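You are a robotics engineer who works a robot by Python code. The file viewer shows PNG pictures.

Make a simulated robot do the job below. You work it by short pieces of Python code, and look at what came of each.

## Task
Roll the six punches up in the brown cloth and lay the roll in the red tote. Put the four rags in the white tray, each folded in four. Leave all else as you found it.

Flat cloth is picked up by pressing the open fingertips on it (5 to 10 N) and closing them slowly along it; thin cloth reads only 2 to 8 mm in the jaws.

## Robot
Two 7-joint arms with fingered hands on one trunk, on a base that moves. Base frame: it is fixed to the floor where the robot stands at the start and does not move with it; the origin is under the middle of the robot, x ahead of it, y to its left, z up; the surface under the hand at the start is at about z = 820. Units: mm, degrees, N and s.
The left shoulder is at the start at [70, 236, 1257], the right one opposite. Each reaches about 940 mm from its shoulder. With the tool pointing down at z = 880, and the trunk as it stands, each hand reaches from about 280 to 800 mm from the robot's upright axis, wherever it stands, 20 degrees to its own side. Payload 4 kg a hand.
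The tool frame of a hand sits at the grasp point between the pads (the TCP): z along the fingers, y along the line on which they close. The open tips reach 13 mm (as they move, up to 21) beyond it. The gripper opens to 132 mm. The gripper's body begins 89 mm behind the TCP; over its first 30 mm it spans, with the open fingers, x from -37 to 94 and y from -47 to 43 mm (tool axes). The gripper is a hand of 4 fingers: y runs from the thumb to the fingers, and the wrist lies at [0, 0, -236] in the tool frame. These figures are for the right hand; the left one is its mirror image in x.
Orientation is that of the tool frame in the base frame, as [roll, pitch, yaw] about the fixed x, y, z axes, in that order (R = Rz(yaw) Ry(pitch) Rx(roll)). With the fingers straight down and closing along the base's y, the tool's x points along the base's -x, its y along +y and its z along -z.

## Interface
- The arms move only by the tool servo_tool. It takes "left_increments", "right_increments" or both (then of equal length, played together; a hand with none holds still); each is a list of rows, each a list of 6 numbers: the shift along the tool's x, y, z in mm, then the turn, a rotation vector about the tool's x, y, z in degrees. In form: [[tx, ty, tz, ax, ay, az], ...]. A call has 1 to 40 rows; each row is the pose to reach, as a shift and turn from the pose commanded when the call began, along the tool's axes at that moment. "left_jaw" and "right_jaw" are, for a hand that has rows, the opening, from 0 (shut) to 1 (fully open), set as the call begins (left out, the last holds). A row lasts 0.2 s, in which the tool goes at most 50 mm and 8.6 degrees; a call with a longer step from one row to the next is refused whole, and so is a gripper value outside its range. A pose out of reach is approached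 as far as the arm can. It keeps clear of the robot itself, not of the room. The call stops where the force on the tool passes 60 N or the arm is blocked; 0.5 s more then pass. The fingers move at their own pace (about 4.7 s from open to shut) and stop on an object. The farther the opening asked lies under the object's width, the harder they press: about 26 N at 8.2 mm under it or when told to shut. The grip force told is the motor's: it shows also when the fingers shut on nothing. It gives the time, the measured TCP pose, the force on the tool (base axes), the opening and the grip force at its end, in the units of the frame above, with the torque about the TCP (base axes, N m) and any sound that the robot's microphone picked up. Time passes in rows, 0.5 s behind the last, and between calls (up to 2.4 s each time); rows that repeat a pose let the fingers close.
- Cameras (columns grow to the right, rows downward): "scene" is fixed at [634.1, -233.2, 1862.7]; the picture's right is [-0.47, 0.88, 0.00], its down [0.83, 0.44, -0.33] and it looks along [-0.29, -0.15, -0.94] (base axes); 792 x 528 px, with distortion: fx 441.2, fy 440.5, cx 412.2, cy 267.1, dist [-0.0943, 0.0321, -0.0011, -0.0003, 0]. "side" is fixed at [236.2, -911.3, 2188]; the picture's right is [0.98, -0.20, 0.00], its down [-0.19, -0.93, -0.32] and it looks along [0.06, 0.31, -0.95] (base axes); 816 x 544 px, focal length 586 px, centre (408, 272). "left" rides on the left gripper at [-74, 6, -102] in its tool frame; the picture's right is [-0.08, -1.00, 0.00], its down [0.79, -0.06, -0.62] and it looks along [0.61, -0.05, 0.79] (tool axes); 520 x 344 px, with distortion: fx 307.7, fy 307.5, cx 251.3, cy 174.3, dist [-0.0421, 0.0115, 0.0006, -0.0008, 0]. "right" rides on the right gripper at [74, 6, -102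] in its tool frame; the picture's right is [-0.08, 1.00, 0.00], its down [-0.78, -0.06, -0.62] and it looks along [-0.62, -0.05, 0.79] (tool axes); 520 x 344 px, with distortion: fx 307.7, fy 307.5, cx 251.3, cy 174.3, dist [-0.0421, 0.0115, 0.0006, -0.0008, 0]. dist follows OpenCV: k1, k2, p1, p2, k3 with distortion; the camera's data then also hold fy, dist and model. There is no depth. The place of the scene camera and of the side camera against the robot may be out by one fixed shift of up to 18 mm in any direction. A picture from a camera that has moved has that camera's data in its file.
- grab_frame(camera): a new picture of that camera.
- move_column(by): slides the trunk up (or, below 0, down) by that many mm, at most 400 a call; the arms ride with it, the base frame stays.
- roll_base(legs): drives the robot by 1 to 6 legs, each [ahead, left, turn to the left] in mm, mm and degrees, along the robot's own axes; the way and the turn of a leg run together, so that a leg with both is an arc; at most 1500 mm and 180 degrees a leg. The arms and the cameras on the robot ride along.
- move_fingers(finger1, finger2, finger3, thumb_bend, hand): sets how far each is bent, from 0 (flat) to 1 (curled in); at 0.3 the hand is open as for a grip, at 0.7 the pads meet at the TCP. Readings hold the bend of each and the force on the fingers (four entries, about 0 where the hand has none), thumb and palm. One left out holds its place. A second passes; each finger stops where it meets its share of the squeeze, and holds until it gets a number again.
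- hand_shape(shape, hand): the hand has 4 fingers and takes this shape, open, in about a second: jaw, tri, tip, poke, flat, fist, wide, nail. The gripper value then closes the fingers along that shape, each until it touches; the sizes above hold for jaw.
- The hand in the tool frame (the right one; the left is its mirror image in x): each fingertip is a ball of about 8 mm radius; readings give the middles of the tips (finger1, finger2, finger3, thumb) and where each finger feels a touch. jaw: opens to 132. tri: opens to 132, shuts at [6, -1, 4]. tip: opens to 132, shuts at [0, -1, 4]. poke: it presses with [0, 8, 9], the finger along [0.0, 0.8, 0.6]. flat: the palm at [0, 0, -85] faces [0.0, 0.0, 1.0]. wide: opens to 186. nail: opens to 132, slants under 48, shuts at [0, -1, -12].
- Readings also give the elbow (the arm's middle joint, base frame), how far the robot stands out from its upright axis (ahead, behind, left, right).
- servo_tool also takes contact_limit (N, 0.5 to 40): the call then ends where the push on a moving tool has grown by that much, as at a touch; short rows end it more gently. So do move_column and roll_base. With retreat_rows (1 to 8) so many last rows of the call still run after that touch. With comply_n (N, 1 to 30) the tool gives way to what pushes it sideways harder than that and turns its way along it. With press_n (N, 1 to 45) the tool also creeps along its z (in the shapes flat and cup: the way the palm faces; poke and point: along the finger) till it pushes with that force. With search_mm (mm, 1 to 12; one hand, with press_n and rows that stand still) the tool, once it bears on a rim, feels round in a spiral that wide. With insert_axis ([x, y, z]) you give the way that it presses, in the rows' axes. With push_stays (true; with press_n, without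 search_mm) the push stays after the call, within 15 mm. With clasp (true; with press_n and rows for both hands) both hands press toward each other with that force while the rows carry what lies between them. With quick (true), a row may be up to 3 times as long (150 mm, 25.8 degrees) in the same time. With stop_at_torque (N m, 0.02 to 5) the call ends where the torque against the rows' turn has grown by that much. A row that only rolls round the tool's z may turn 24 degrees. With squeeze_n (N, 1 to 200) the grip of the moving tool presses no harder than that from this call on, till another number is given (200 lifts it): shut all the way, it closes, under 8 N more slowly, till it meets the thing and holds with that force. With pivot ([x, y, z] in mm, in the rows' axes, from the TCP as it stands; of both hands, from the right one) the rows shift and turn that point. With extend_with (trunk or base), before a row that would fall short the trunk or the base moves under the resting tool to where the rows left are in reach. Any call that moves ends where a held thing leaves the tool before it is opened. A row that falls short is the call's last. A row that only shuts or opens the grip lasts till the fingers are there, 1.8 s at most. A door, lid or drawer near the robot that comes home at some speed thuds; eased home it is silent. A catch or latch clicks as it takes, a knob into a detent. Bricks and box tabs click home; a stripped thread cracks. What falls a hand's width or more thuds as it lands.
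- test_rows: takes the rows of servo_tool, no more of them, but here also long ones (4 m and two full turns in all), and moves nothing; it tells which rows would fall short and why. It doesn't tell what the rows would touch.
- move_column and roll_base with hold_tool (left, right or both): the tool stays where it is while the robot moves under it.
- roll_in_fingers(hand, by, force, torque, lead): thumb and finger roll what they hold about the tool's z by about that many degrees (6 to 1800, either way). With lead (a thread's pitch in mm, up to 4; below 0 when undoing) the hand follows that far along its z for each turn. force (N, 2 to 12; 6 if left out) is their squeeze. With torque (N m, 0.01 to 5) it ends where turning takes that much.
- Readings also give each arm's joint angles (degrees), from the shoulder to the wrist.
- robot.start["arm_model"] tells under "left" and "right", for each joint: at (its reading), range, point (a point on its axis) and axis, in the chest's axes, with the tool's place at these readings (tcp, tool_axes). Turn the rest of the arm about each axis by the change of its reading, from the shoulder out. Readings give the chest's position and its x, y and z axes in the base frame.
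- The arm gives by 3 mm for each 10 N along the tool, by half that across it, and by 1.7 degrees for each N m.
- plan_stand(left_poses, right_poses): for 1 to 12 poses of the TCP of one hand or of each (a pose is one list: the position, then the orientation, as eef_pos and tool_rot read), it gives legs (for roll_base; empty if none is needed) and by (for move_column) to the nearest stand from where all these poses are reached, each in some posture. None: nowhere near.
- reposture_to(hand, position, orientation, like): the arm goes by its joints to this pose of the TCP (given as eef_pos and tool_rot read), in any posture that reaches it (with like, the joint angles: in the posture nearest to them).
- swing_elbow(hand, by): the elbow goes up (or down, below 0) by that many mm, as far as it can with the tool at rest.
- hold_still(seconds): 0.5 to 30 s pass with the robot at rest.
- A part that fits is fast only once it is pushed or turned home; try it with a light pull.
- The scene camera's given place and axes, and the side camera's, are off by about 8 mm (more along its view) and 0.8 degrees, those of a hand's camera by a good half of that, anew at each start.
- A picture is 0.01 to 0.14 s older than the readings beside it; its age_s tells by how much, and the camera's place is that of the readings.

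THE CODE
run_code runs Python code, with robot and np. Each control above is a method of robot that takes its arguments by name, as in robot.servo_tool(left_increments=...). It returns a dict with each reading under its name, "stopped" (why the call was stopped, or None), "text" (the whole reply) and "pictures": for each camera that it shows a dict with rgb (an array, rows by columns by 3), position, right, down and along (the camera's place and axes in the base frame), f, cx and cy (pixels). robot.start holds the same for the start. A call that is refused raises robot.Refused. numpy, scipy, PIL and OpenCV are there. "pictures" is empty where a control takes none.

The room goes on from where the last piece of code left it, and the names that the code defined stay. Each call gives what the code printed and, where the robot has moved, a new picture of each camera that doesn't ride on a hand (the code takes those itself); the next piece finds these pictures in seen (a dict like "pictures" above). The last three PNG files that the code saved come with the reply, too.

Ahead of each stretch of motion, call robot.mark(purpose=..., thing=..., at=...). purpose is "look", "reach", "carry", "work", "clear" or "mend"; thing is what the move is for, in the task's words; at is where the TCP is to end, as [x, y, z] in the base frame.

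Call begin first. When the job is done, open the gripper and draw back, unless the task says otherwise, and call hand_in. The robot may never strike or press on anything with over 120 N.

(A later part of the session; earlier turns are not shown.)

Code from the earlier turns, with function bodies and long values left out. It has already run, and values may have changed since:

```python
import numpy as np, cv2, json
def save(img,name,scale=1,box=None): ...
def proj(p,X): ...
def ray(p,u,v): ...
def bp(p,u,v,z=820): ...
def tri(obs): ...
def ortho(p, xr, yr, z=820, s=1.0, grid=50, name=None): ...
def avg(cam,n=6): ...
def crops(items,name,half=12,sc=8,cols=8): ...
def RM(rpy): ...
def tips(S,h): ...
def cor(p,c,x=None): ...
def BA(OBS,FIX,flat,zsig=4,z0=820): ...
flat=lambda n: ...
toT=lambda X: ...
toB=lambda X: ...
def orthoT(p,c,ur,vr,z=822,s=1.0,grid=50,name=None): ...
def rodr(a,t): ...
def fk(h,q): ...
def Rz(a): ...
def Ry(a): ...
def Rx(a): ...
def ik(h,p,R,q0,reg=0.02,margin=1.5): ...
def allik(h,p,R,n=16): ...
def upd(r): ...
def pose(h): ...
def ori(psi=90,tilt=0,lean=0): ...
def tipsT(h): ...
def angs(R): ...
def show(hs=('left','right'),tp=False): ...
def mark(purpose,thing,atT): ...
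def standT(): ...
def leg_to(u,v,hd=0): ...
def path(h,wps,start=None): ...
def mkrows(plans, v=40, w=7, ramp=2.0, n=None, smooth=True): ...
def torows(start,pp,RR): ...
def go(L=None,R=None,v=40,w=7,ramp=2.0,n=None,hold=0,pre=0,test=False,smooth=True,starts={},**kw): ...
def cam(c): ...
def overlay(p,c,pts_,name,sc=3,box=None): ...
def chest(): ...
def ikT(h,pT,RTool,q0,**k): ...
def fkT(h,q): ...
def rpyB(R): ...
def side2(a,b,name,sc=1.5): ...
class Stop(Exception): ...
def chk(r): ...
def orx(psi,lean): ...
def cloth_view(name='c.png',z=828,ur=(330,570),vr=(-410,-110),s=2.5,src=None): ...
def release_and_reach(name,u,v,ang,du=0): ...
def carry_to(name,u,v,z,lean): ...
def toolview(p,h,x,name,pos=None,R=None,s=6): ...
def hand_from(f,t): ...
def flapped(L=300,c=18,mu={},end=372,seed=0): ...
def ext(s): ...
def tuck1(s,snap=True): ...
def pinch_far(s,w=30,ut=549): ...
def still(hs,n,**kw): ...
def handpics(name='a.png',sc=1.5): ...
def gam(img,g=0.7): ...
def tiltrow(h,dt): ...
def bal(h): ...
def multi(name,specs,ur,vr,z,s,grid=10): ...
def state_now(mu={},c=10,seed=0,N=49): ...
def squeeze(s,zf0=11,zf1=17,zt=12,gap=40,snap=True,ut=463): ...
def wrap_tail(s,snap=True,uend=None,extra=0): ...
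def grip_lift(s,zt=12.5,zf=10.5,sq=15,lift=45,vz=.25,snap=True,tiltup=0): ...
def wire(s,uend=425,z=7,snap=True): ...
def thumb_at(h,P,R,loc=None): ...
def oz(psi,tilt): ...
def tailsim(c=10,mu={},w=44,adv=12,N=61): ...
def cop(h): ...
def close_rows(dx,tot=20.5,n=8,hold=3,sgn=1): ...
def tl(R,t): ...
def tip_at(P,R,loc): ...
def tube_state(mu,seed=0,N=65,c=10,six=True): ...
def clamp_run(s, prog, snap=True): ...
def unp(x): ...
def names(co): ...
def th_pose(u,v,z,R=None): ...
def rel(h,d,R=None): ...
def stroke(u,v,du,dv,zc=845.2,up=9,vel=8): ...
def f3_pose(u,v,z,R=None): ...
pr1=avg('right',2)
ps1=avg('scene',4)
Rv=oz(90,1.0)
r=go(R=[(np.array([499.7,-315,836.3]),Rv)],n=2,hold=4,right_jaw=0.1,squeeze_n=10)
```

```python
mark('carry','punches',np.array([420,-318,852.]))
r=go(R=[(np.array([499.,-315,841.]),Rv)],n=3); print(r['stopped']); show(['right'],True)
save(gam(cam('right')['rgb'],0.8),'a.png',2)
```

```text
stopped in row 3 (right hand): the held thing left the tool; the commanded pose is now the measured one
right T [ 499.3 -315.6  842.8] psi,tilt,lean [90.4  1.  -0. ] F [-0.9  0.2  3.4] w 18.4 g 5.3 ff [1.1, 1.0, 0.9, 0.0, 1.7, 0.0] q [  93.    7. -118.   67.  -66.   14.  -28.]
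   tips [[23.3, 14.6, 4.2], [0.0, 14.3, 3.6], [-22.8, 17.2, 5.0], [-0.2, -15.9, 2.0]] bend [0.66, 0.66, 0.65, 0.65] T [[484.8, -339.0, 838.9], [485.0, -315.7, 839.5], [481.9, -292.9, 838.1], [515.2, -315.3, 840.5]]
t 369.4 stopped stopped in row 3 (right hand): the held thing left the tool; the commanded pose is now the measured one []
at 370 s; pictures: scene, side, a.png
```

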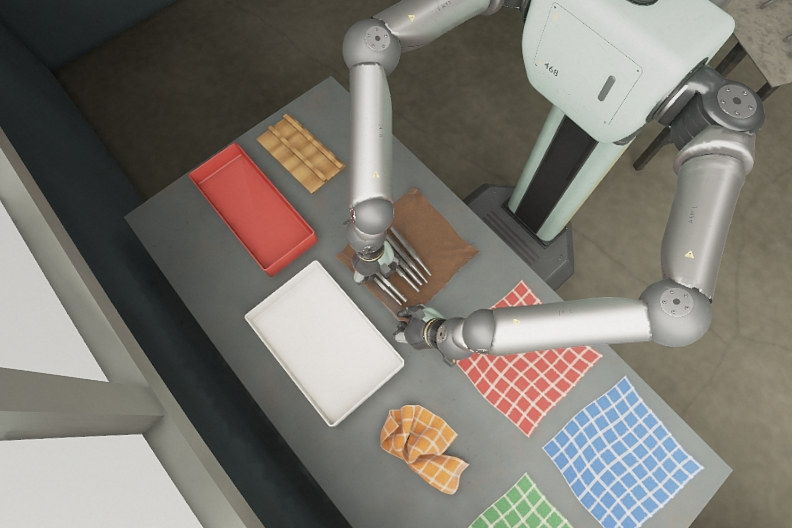

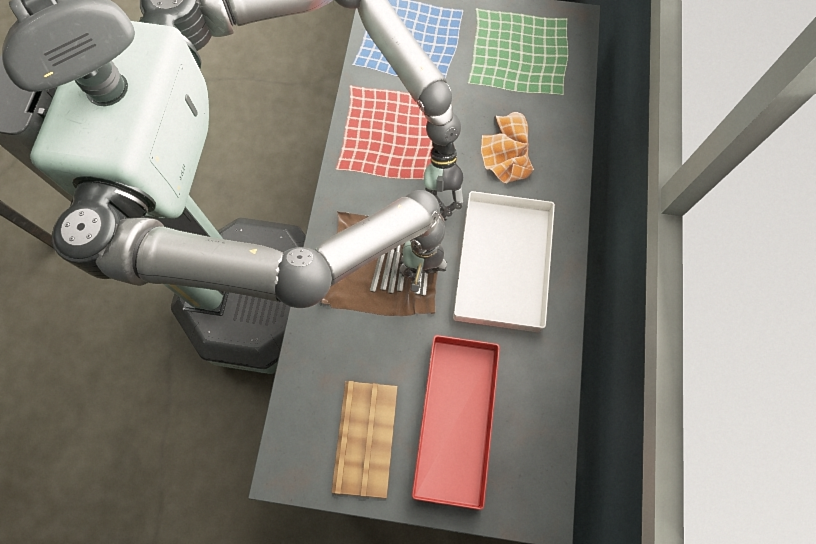

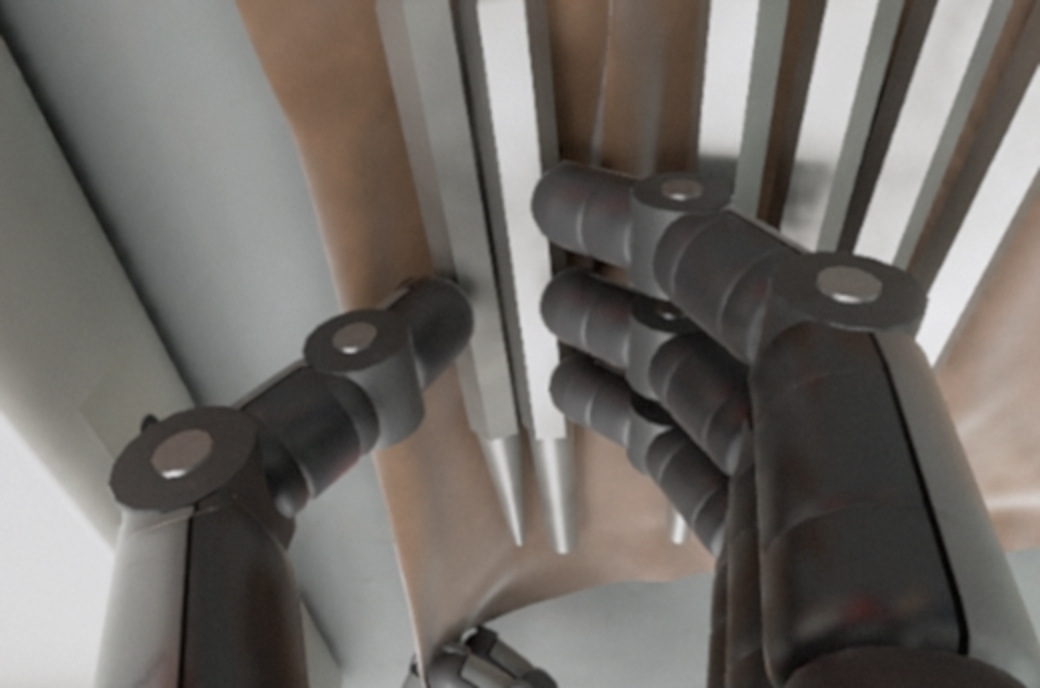

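```python
mark('mend','punches',np.array([500,-315,833.]))
r=go(R=[(np.array([500.3,-315,842.]),Rv),(np.array([500.5,-315,841.]),Rv),(np.array([500.5,-315,834.5]),Rv)],n=6,right_jaw=0.255); chk(r); show(['right'],True)
r=still(['right'],3,press_n=7); chk(r); show(['right'],True); print(cop('right'))
pr1=avg('right',2)
multi('m.png',[(pr1,'right')],(420,570),(-400,-170),830,4,10)
save(gam(pr1['rgb'],0.8),'a.png',2)
```

```text
right T [ 500.4 -314.7  835.4] psi,tilt,lean [89.9  0.9  0.1] F [0.3 1.1 3.8] w 32.0 g 0.0 ff [0.1, 0.1, 0.1, 0.1, 0.1, 0.0] q [  92.    6. -118.   66.  -66.   13.  -28.]
   tips [[23.4, 23.6, 4.9], [-0.4, 24.7, 4.9], [-22.8, 25.2, 5.4], [0.1, -27.4, 4.3]] bend [0.6, 0.6, 0.59, 0.6] T [[476.7, -338.1, 830.8], [475.6, -314.3, 830.9], [475.1, -291.9, 830.4], [527.7, -314.8, 830.7]]
t 372.8 stopped None []
right T [ 500.6 -314.4  834.4] psi,tilt,lean [89.9  0.7  0.1] F [0.8 0.2 6.8] w 33.7 g 0.0 ff [0.1, 0.1, 0.0, 0.0, 0.0, 0.0] q [  92.    6. -118.   66.  -65.   13.  -28.]
   tips [[23.7, 24.7, 5.3], [-0.4, 24.7, 4.9], [-23.0, 23.6, 4.6], [0.0, -26.1, 2.2]] bend [0.6, 0.6, 0.6, 0.6] T [[475.8, -338.1, 829.4], [475.8, -314.0, 829.8], [477.0, -291.4, 830.1], [526.7, -314.5, 831.9]]
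t 373.9 stopped None []
[  8.7 -18.8]
at 374 s; pictures: scene, side, m.png, a.png
```

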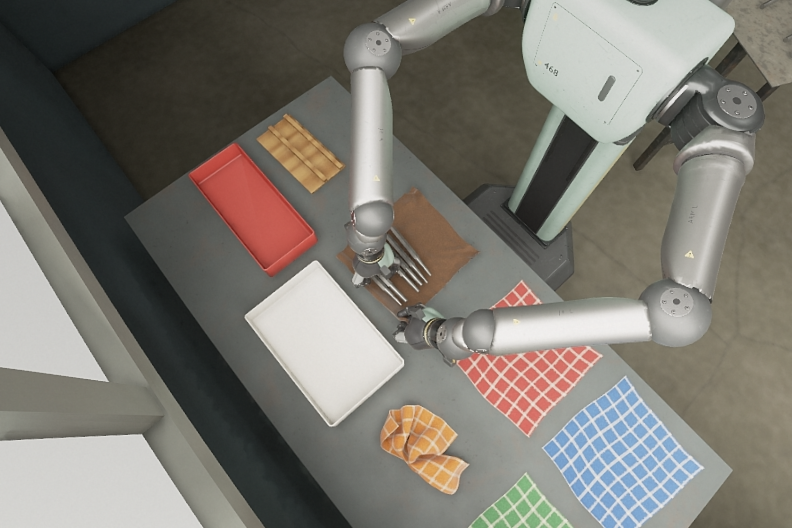

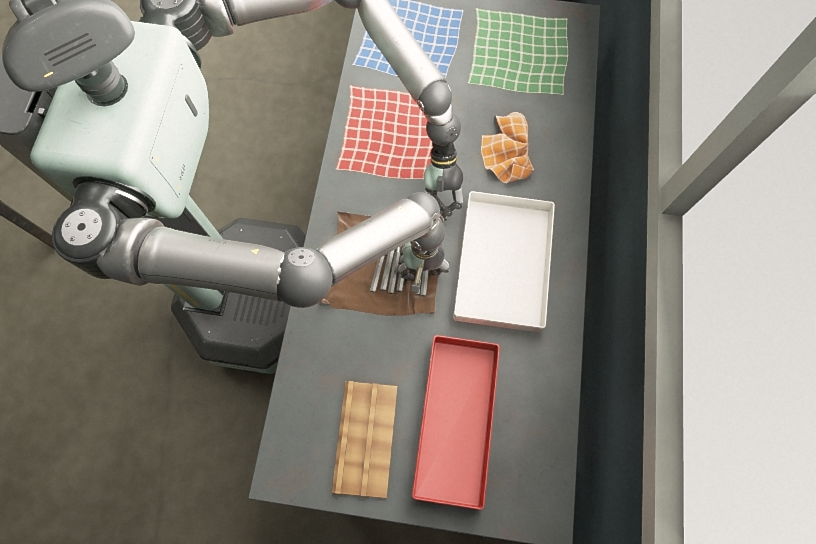

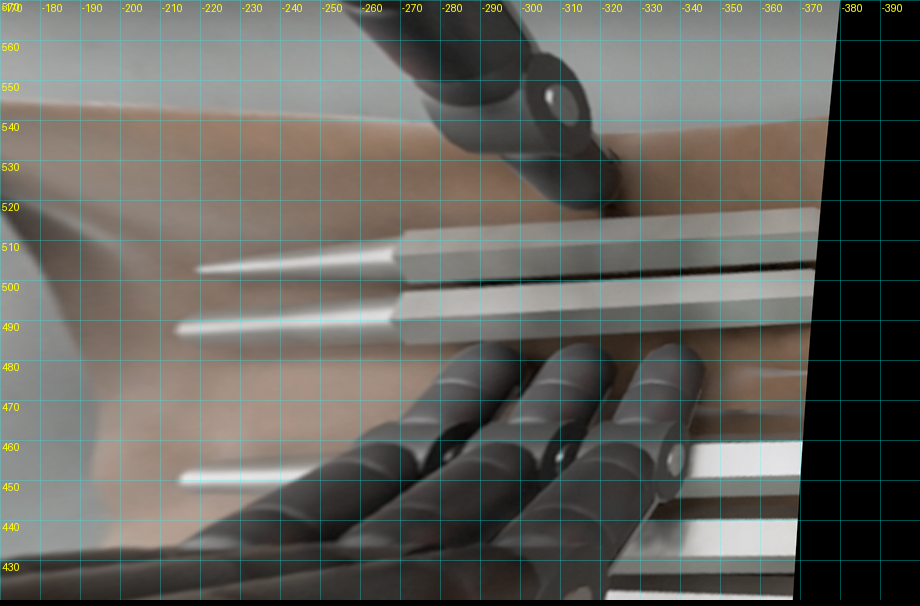

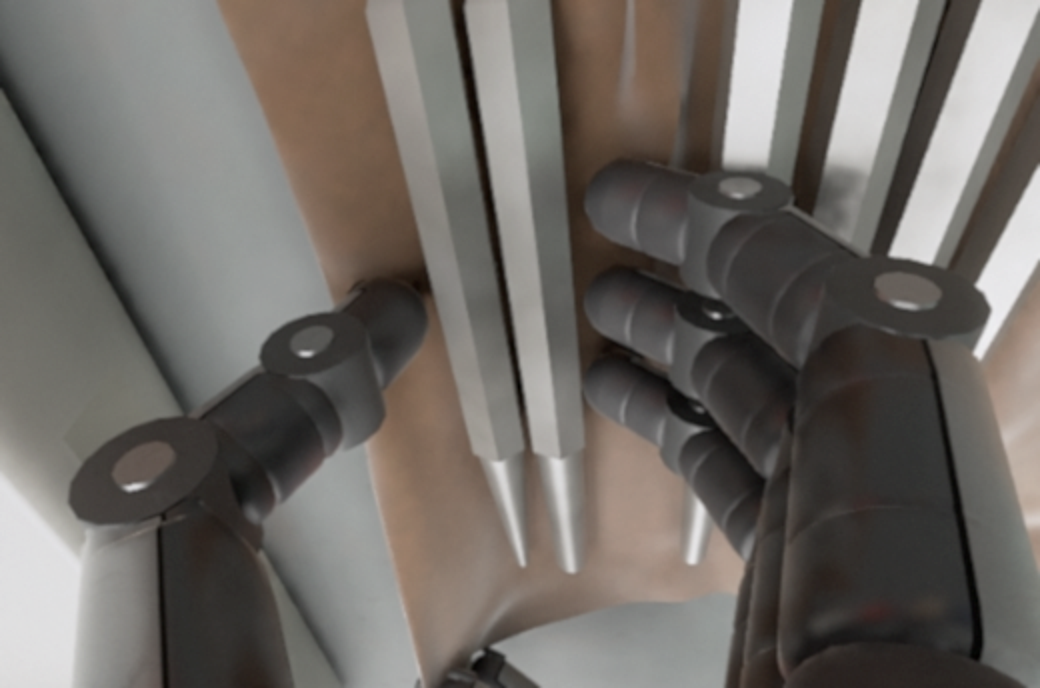

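```python
p_,R_=pose('right')
r=go(R=[(p_+np.array([0,0,-1.8]),oz(92,0.5))],n=2,hold=5,right_jaw=0.0,squeeze_n=13,press_n=7); chk(r); show(['right'],True); print(cop('right'))
save(gam(cam('right')['rgb'],0.8),'a.png',2)
```

```text
right T [ 501.1 -314.8  834.3] psi,tilt,lean [91.9  0.4 -0. ] F [1.4 0.6 5.8] w 26.2 g 4.9 ff [1.1, 1.6, 0.9, 0.1, 4.3, 0.0] q [  92.    6. -118.   66.  -65.   13.  -30.]
   tips [[23.0, 18.5, 3.9], [0.2, 20.7, 5.4], [-23.4, 21.0, 4.7], [0.5, -22.4, 2.6]] bend [0.63, 0.63, 0.62, 0.62] T [[483.4, -338.4, 830.5], [480.4, -315.6, 829.0], [479.3, -292.1, 829.7], [523.5, -314.5, 831.5]]
t 375.5 stopped None []
[ 8.4 -8.3]
at 376 s; pictures: scene, side, a.png
```

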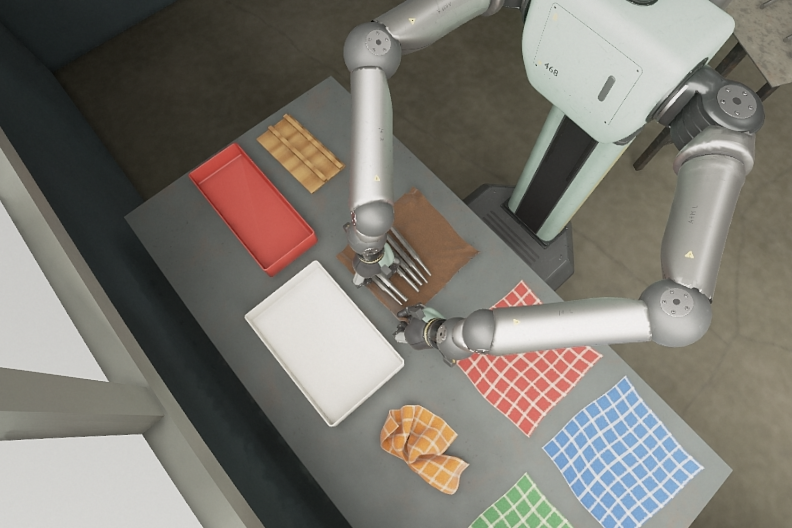

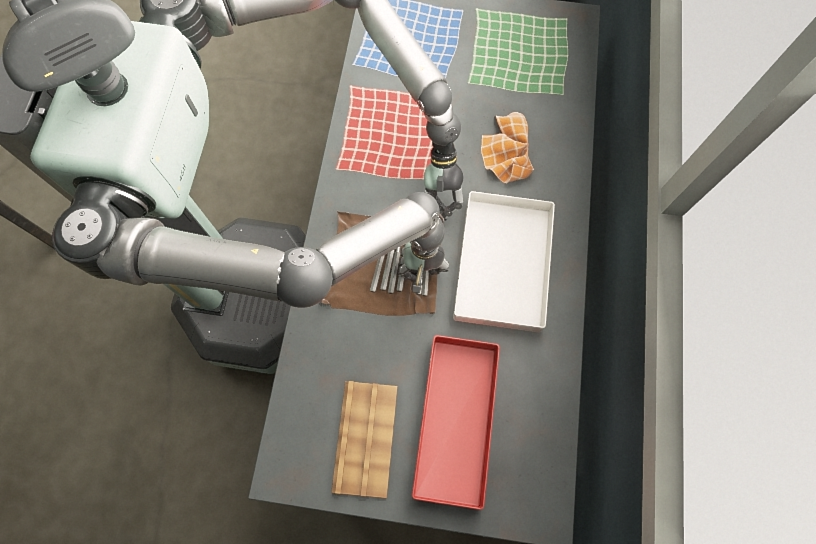

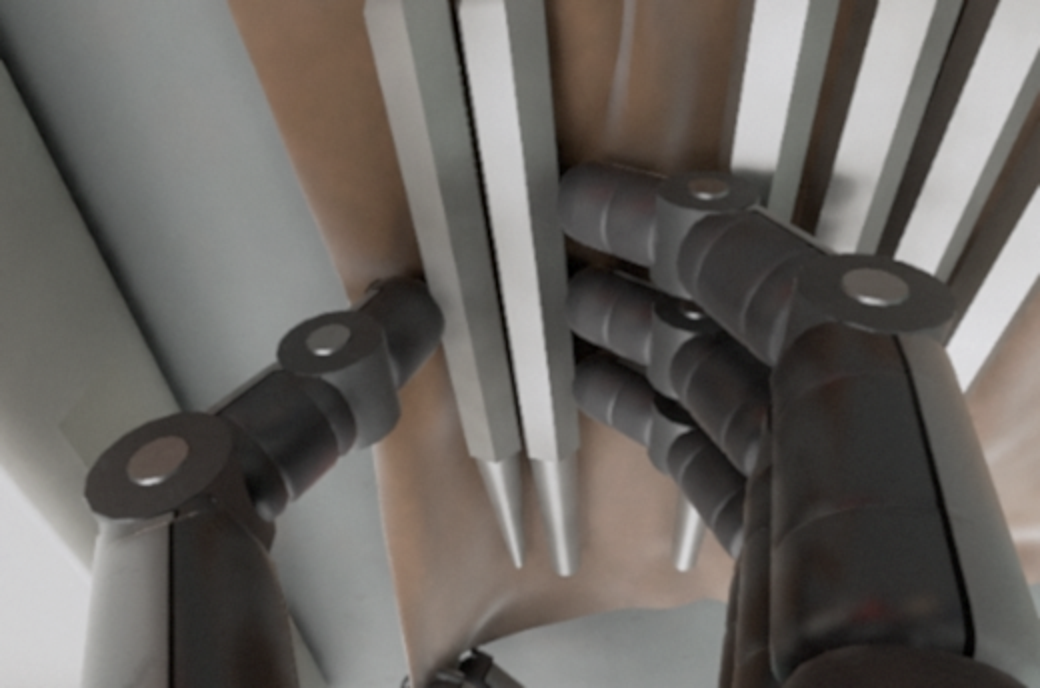

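```python
p_,R_=pose('right')
mark('carry','punches',np.array([420,-318,852.]))
r=go(R=[(p_+np.array([0,0,5]),R_)],n=5,pre=2); print(r['stopped']); show(['right'],True); print(cop('right'))
save(gam(cam('right')['rgb'],0.8),'a.png',2)
```

```text
None
right T [ 500.1 -315.   836.3] psi,tilt,lean [91.9  0.8 -0. ] F [0.9 0.1 0.7] w 25.8 g 5.0 ff [0.8, 1.2, 0.5, 0.0, 3.3, 0.0] q [  92.    6. -118.   67.  -65.   13.  -30.]
   tips [[23.4, 18.9, 4.4], [0.1, 19.0, 4.9], [-23.4, 21.0, 4.7], [-0.6, -21.3, 2.5]] bend [0.64, 0.63, 0.62, 0.62] T [[481.9, -339.0, 832.2], [481.0, -315.8, 831.7], [478.2, -292.3, 831.9], [521.3, -313.7, 833.5]]
t 377.4 stopped None []
[23.4 15.2]
at 378 s; pictures: scene, side, a.png
```

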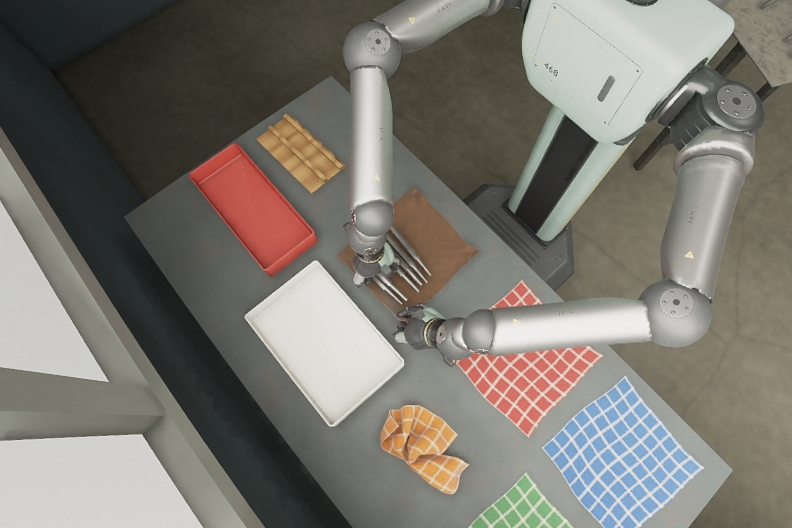

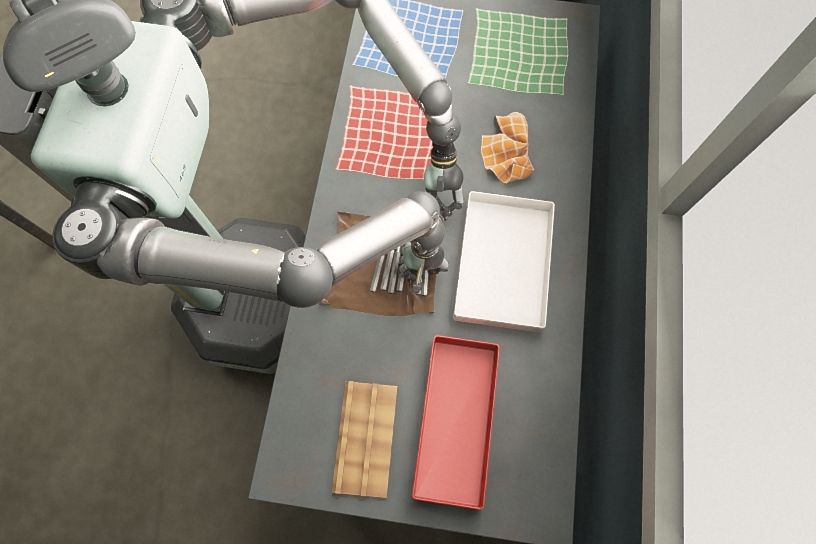

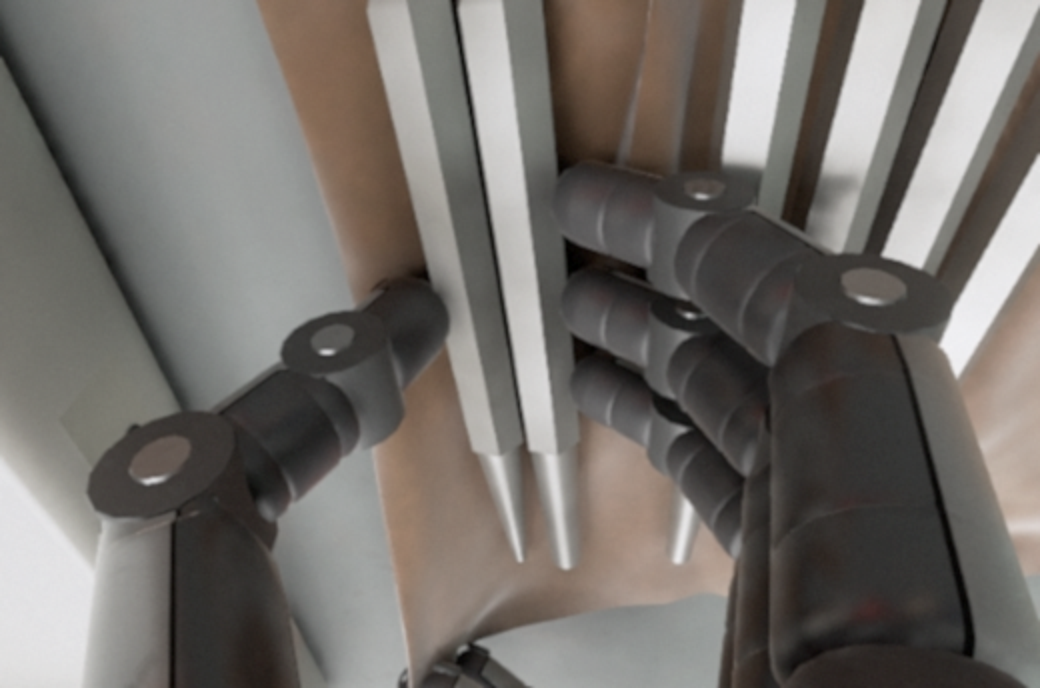

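```python
p_,R_=pose('right')
mark('mend','punches',p_)
r=go(R=[(p_+np.array([0,0,-3.5]),R_)],n=2); print(r['stopped']); show(['right'],True)
r=robot.move_fingers(finger1=0.7,finger2=0.7,finger3=0.7,thumb_bend=0.7,hand='right'); upd(r); show(['right'],True)
save(gam(cam('right')['rgb'],0.8),'a.png',2)
```

```text
None
right T [ 500.9 -314.7  835.2] psi,tilt,lean [91.9  0.7 -0. ] F [0.4 0.  6.2] w 25.8 g 5.2 ff [1.4, 2.5, 1.4, 0.0, 5.6, 0.1] q [  92.    6. -118.   66.  -65.   13.  -30.]
   tips [[23.4, 18.9, 4.4], [0.1, 19.0, 4.9], [-23.4, 21.0, 4.7], [-0.6, -21.3, 2.5]] bend [0.64, 0.63, 0.63, 0.62] T [[482.8, -338.7, 831.0], [481.9, -315.5, 830.5], [479.1, -292.0, 830.8], [522.2, -313.4, 832.4]]
t 378.5 stopped None []
right T [ 501.2 -314.6  837.3] psi,tilt,lean [91.9  0.5 -0. ] F [ 0.1 -0.2 10.3] w 29.9 g 8.3 ff [2.3, 2.7, 1.9, 0.1, 9.7, 0.0] q [  92.    6. -118.   66.  -65.   13.  -30.]
   tips [[22.7, 17.0, 5.5], [-0.2, 18.7, 7.7], [-23.0, 19.6, 5.9], [-0.1, -21.2, 5.2]] bend [0.64, 0.63, 0.62, 0.65] T [[484.9, -337.9, 831.9], [482.4, -315.0, 829.8], [480.8, -292.3, 831.6], [522.3, -313.8, 831.9]]
t 379.4 stopped None []
at 380 s; pictures: scene, side, a.png
```

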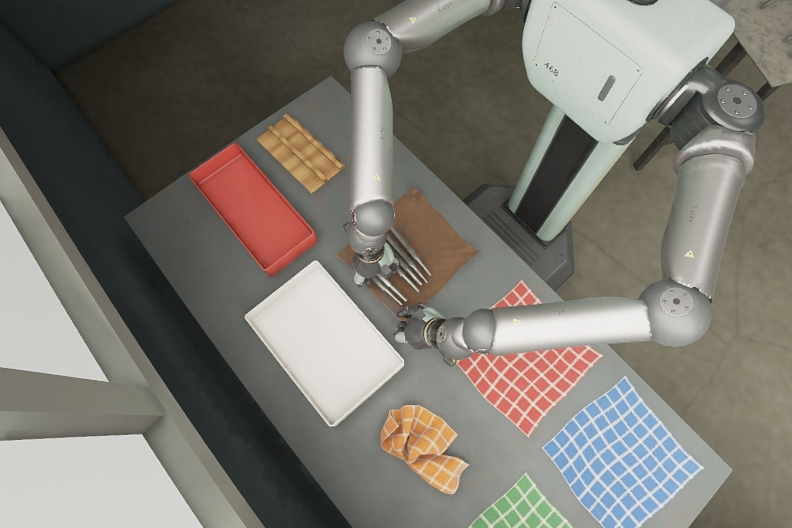

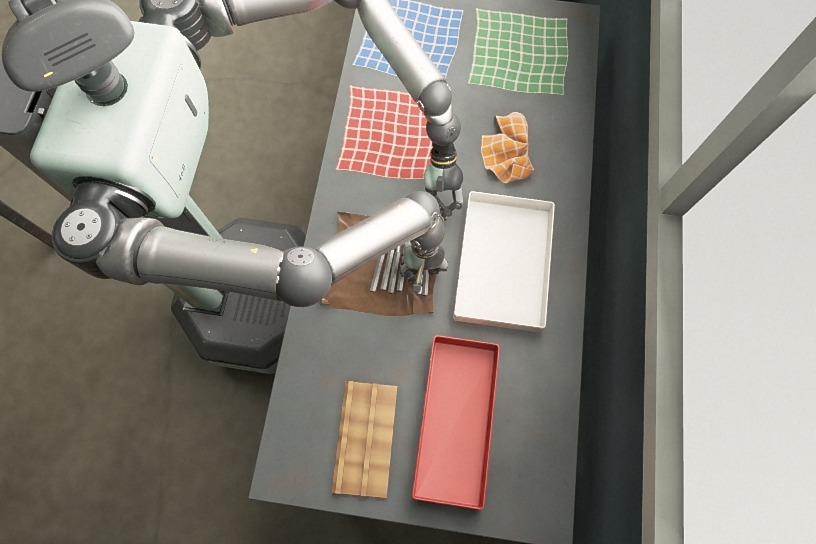

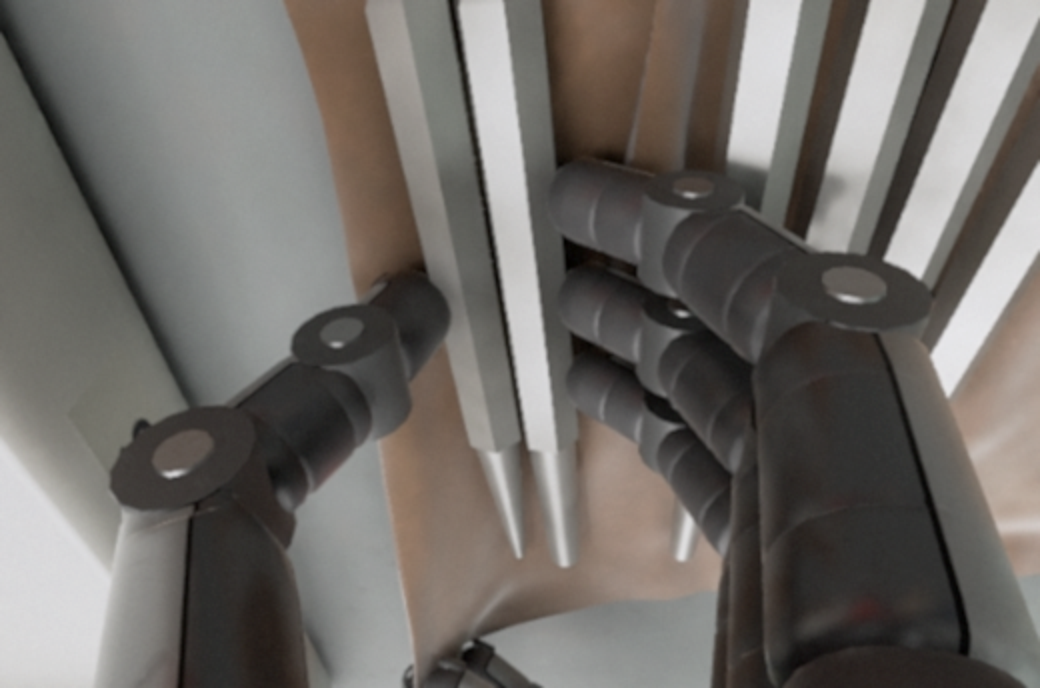

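```python
p_,R_=pose('right')
mark('carry','punches',np.array([420,-318,852.]))
r=go(R=[(p_+np.array([0,0,5]),R_)],n=6); print(r['stopped']); show(['right'],True); print(cop('right'))
save(gam(cam('right')['rgb'],0.8),'a.png',2)
```

```text
None
right T [ 500.8 -314.4  838.9] psi,tilt,lean [91.9  0.6 -0. ] F [1.1 0.3 2.7] w 29.6 g 4.5 ff [1.5, 1.5, 1.0, 0.0, 5.9, 0.0] q [  92.    6. -118.   67.  -66.   13.  -30.]
   tips [[22.7, 17.0, 5.5], [-0.2, 17.1, 6.9], [-23.1, 18.9, 6.0], [-0.6, -21.3, 6.0]] bend [0.64, 0.63, 0.63, 0.65] T [[484.5, -337.7, 833.6], [483.7, -314.8, 832.2], [481.1, -292.0, 833.1], [522.0, -313.1, 832.7]]
t 381.8 stopped None []
[ 22.4 -13.4]
at 382 s; pictures: scene, side, a.png
```

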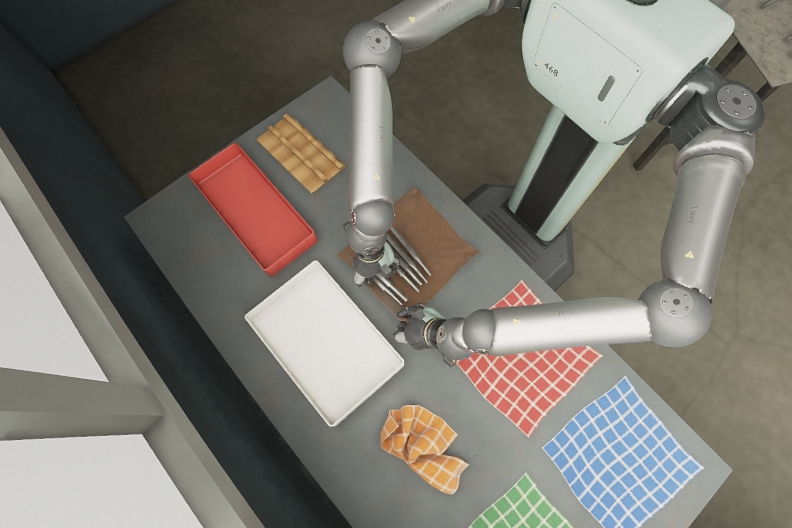

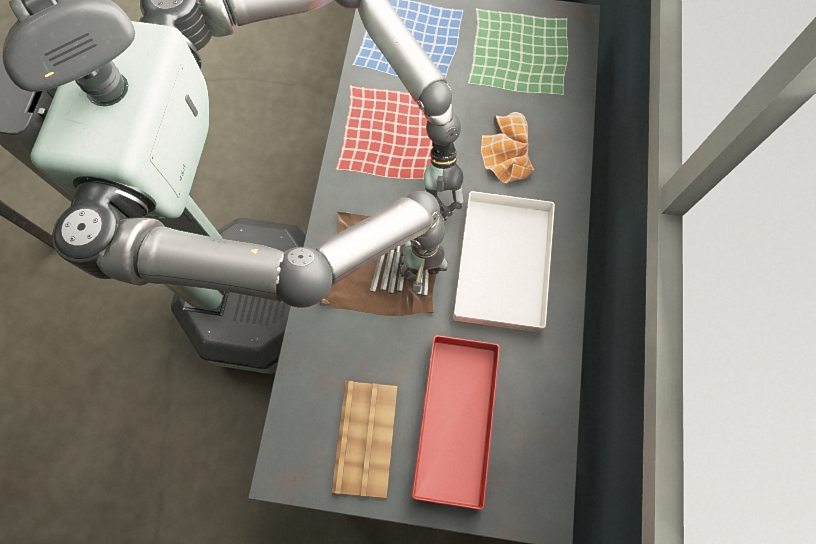

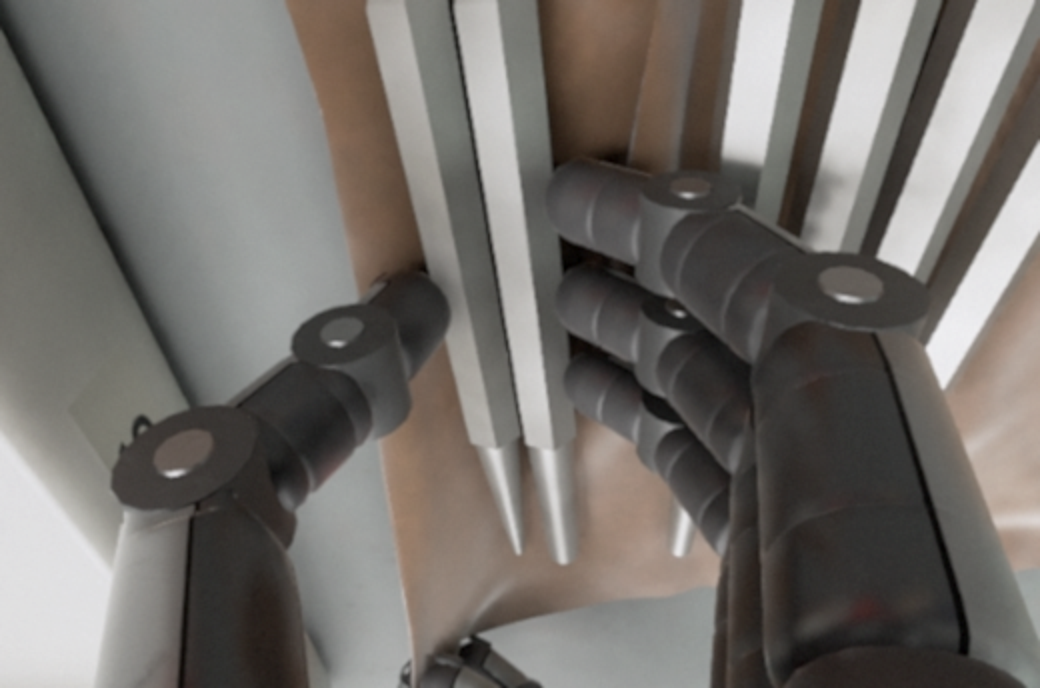

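```python
p_,R_=pose('right')
mark('mend','punches',p_+np.array([0,0,30]))
r=go(R=[(p_+np.array([0,0,30]),R_)],n=4); print(r['stopped'])
r=robot.hand_shape(shape='nail',hand='right'); upd(r); show(['right'],True)
print(r['text'][:1500])
```

```text
stopped in row 4 (right hand): the held thing left the tool; the commanded pose is now the measured one
right T [ 500.  -314.4  864.8] psi,tilt,lean [91.9  0.8 -0.1] F [ 0.2  0.2 -0.4] w 130.6 g 0.0 ff [0.0, 0.0, 0.1, 0.1, 0.1, 0.1] q [  95.    7. -116.   69.  -68.   14.  -29.]
   tips [[23.3, 98.4, -8.8], [-0.3, 70.2, 6.4], [-22.8, 93.1, -5.5], [-0.7, -69.1, 6.5]] bend [0.04, 0.31, 0.11, 0.33] T [[402.5, -341.0, 875.0], [429.7, -316.5, 859.4], [406.2, -294.7, 871.6], [568.9, -311.5, 857.3]]
t 384.2 stopped None []
time_s: 384.2
left_eef_pos: [440.3, -350.5, 850.2]
left_tool_rot: [-171.2, -29.3, -115.2]
left_force: [-0.3, -0.5, 0.2]
left_ft_torque: [0.05, -0.01, 0.01]
left_width: 0.0
left_grip_force: 10.5
left_shape: jaw
left_bend: [0.75, 0.65, 0.71, 0.7]
left_finger forces: [0.0, 0.1, 0.0, 0.1, 0.0, 0.0]
left_fingertips: [[-23.4, -5.6, 2.5], [-0.6, 15.1, 6.5], [23.2, 6.0, 3.0], [0.4, -2.0, 1.5]]
left_joint angles: [88.5, 31.0, -113.8, 79.2, -37.7, 16.6, -38.8]
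left_elbow: [308.9, 27.0, 1240.1]
right_eef_pos: [363.9, -465.2, 864.8]
right_tool_rot: [179.2, -0.1, -107.9]
right_force: [0.2, 0.1, -0.4]
right_ft_torque: [-0.01, 0.04, 0.0]
right_width: 130.6
right_grip_force: 0.0
right_shape: nail
right_bend: [0.04, 0.31, 0.11, 0.33]
right_finger forces: [0.0, 0.0, 0.1, 0.1, 0.1, 0.1]
right_fingertips: [[23.3, 98.4, -8.8], [-0.3, 70.2, 6.4], [-22.8, 93.1, -5.5], [-0.7, -69.1, 6.5]]
right_joint angles: [95.0, 7.2, -116.4, 68.8, -67.7, 14.2, -29.1]
right_elbow: [123.1, -586.8, 1277.1]
trunk travel left (down, up): [-740.0, 200.0]
robot x, y, heading: [-184.7, -205.8, -20.2]
stands out: [690.0, 290.0, 480.0, 340.0]
chest position: [-177.9, -208.6, 1260.7]
chest axes: [[0.9392, -0.3434, -0.0045], [0.3434, 0.9392, -0.0006], [0.0045, -0.001, 1.0]]
at 384 s; pictures: scene, side
```

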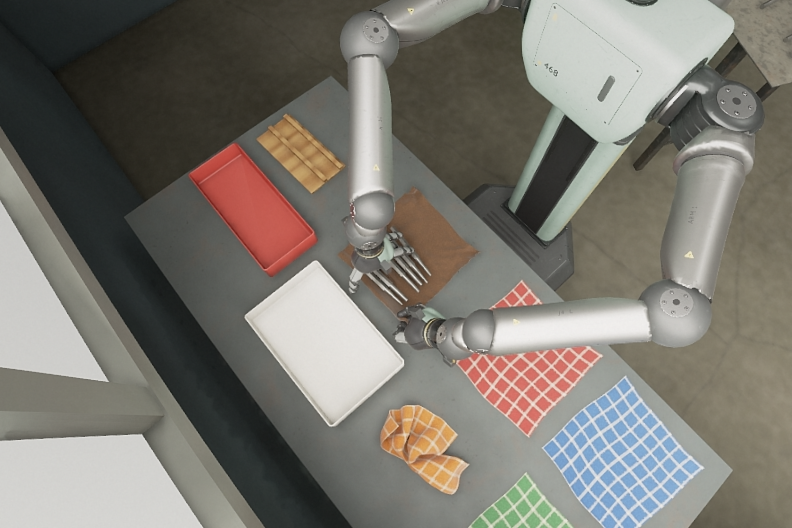

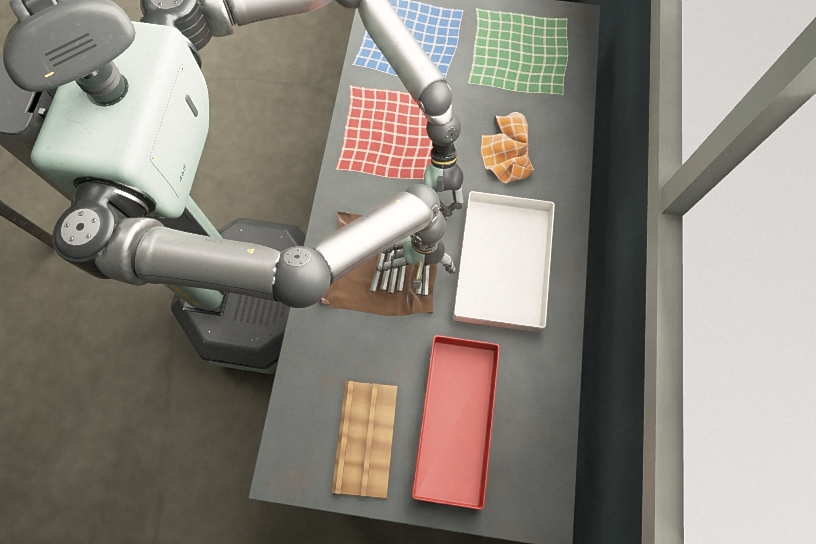

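```python
mark('reach','punches',np.array([500,-315,830.]))
r=still(['right'],1,right_jaw=0.29,squeeze_n=6); chk(r)
r=still(['right'],6); show(['right'],True)
pr1=avg('right',2)
multi('m.png',[(pr1,'right')],(380,570),(-400,-170),830,4,10)
save(gam(pr1['rgb'],0.8),'a.png',2)
```

```text
right T [ 500.  -314.4  864.7] psi,tilt,lean [91.9  0.8 -0.1] F [ 0.2  0.2 -0.3] w 38.1 g 0.0 ff [0.0, 0.0, 0.0, 0.0, 0.0, 0.1] q [  95.    7. -116.   69.  -68.   14.  -29.]
   tips [[23.1, 101.7, -12.2], [-0.3, 27.4, -10.8], [-23.9, 103.3, -13.1], [0.4, -29.2, -12.5]] bend [0.01, 0.63, 0.01, 0.45] T [[399.3, -340.9, 878.4], [472.7, -315.0, 875.9], [396.1, -293.9, 879.2], [529.3, -313.8, 876.8]]
t 388.3 stopped None []
at 388 s; pictures: scene, side, m.png, a.png
```

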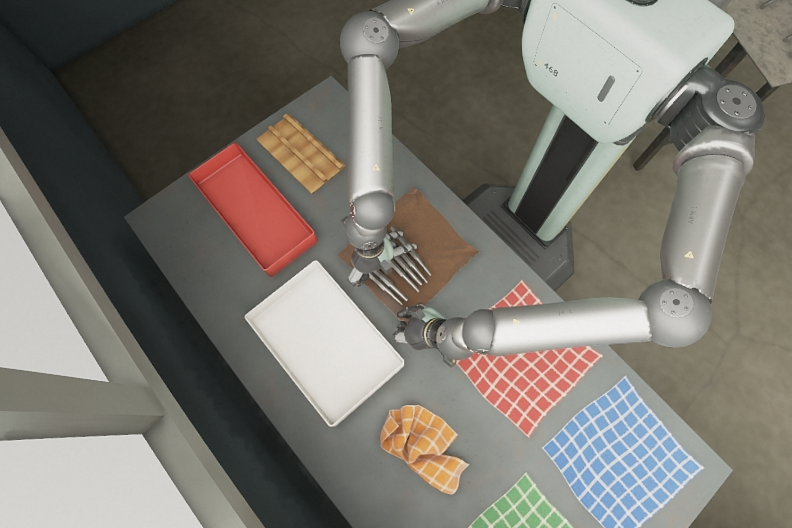

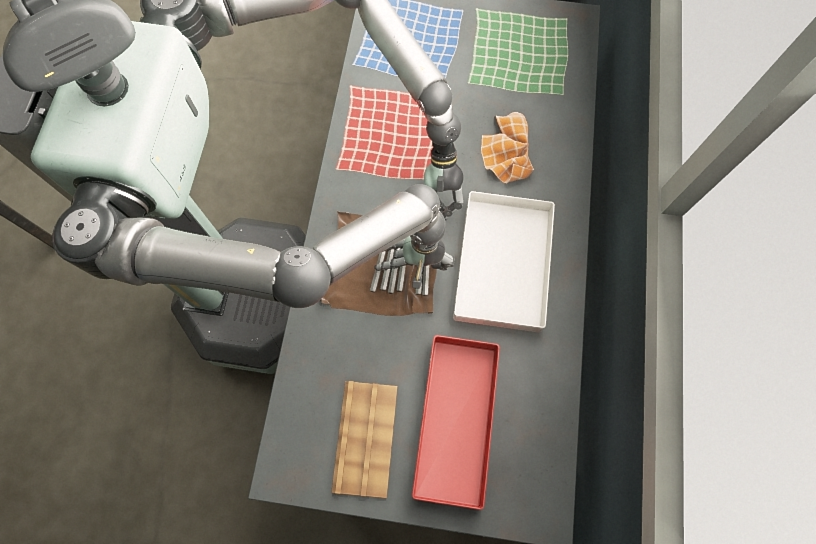

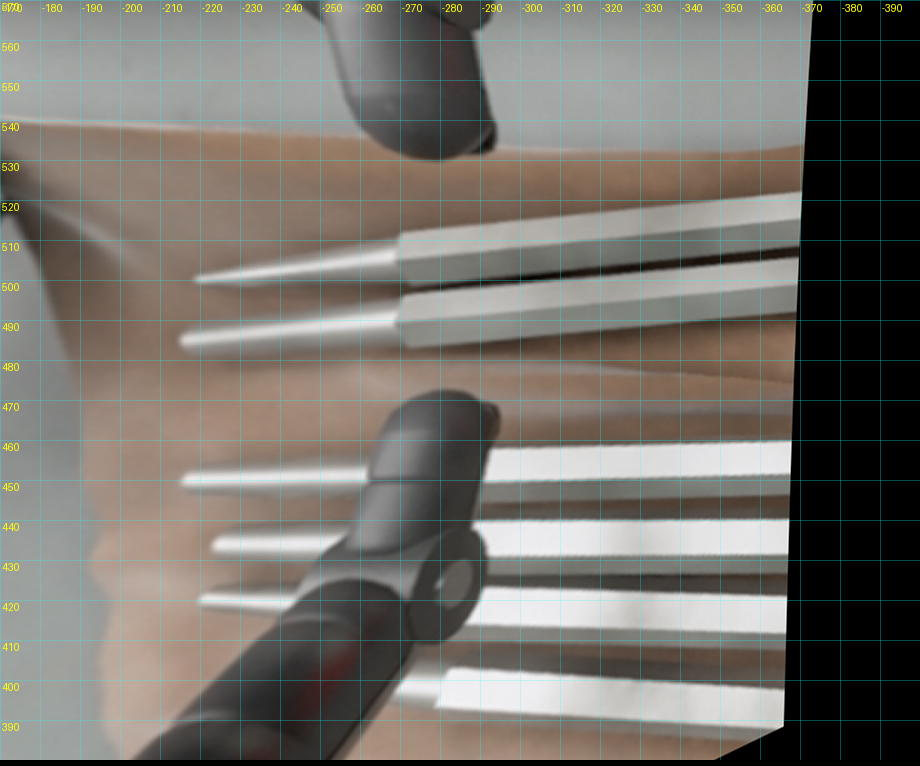

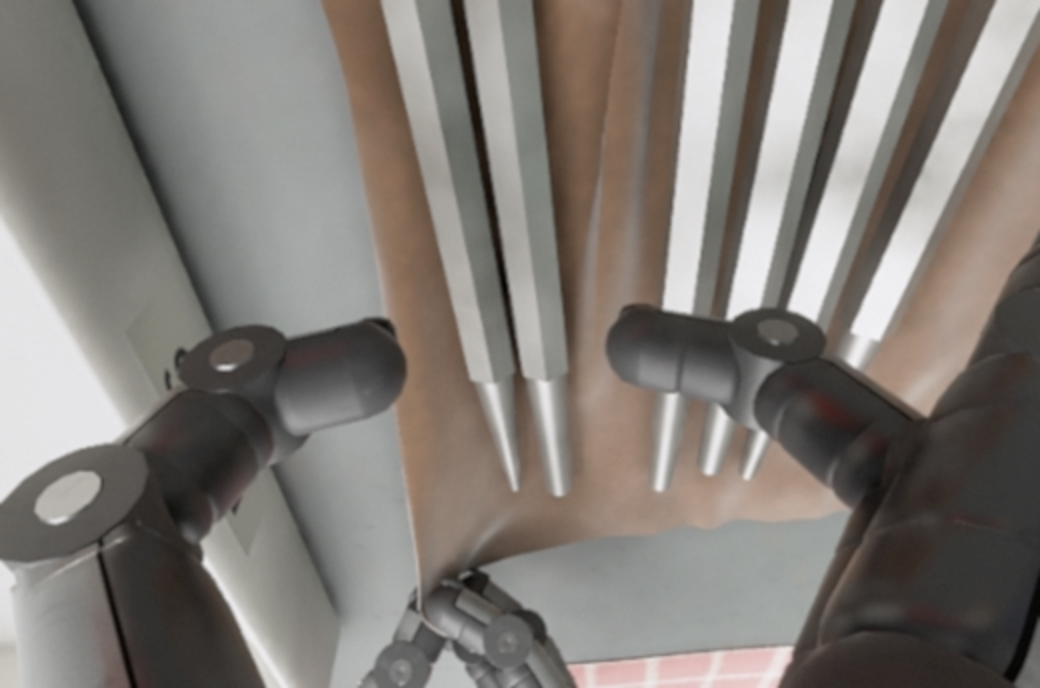

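```python
ps1=avg('scene',6); pd1=avg('side',6)
multi('m.png',[(ps1,'scene'),(pd1,'side')],(370,600),(-470,-150),823,3.0,10)
```

```text
at 388 s; pictures: m.png
```

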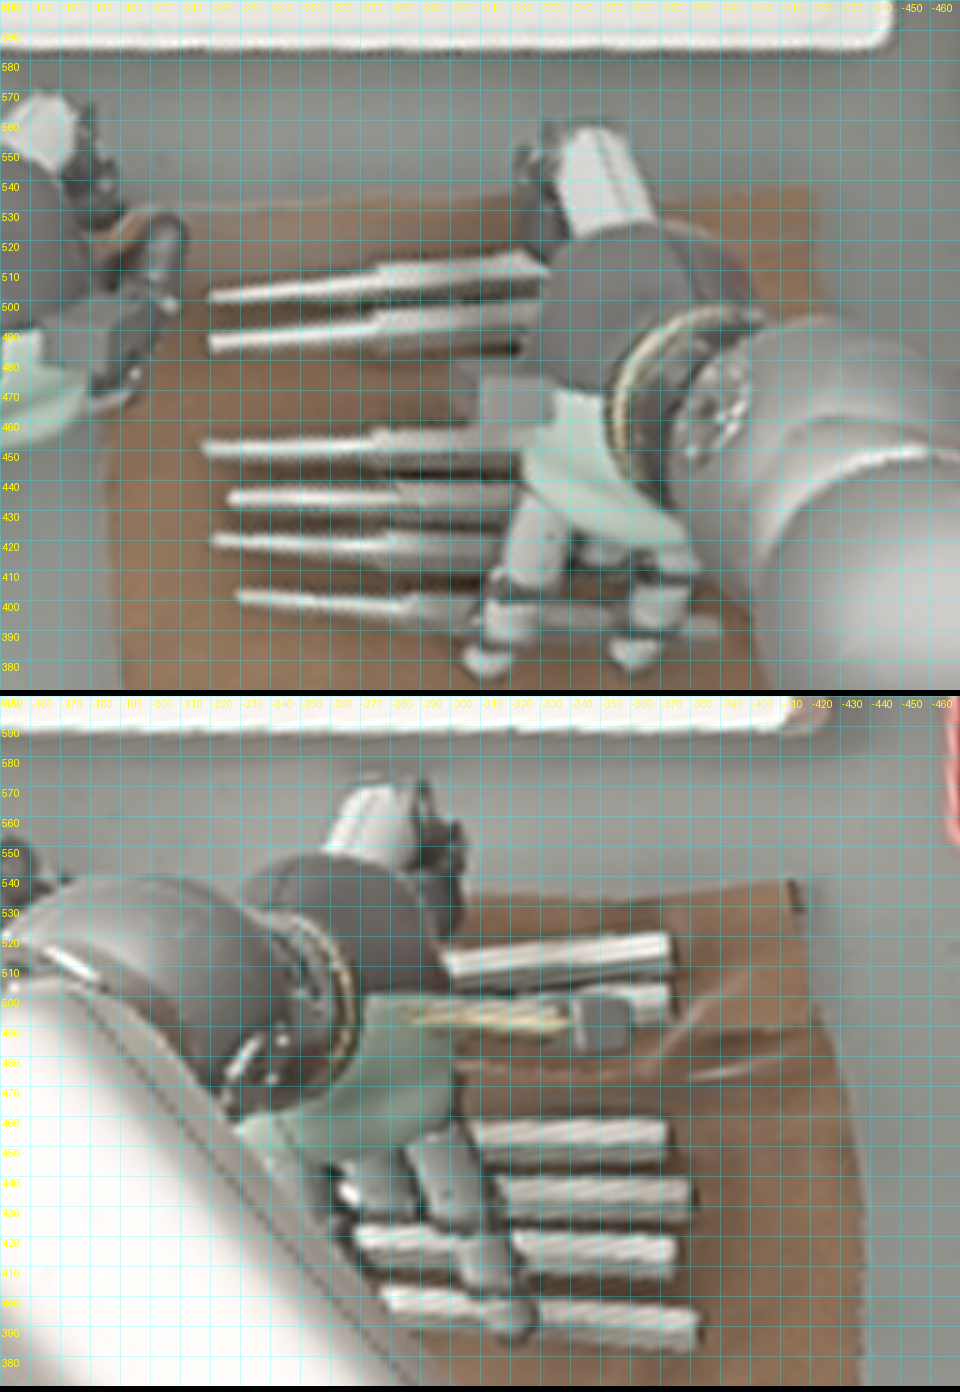

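```python
Rp=oz(180,1.0)
mark('reach','brown cloth',np.array([530,-384,836.]))
r=go(R=[(np.array([497,-335,882.]),oz(105,1))],n=3); chk(r)
r=robot.hand_shape(shape='jaw',hand='right'); upd(r)
W=[(np.array([512,-368,880.]),oz(145,1)),(np.array([533,-385,856.]),Rp)]
r=go(R=W,n=16,right_jaw=0.30,squeeze_n=9); chk(r); show(['right'],True)
pr1=avg('right',2)
multi('m.png',[(pr1,'right')],(400,590),(-470,-250),824,4,10)
save(gam(pr1['rgb'],0.8),'a.png',2)
```

```text
right T [ 533.2 -385.2  856.6] psi,tilt,lean [-179.7    0.4   -0.8] F [-0.1  0.4  0. ] w 40.5 g 0.0 ff [0.0, 0.0, 0.0, 0.0, 0.0, 0.0] q [  99.   10. -129.   66.  -59.   22. -121.]
   tips [[23.1, 26.7, 4.7], [0.3, 27.8, 5.6], [-23.4, 27.9, 5.1], [-0.3, -30.1, 4.4]] bend [0.58, 0.58, 0.58, 0.58] T [[556.4, -411.8, 852.1], [533.6, -413.0, 851.4], [509.9, -413.2, 852.1], [532.7, -355.1, 851.8]]
t 393.9 stopped None []
at 394 s; pictures: scene, side, m.png, a.png
```

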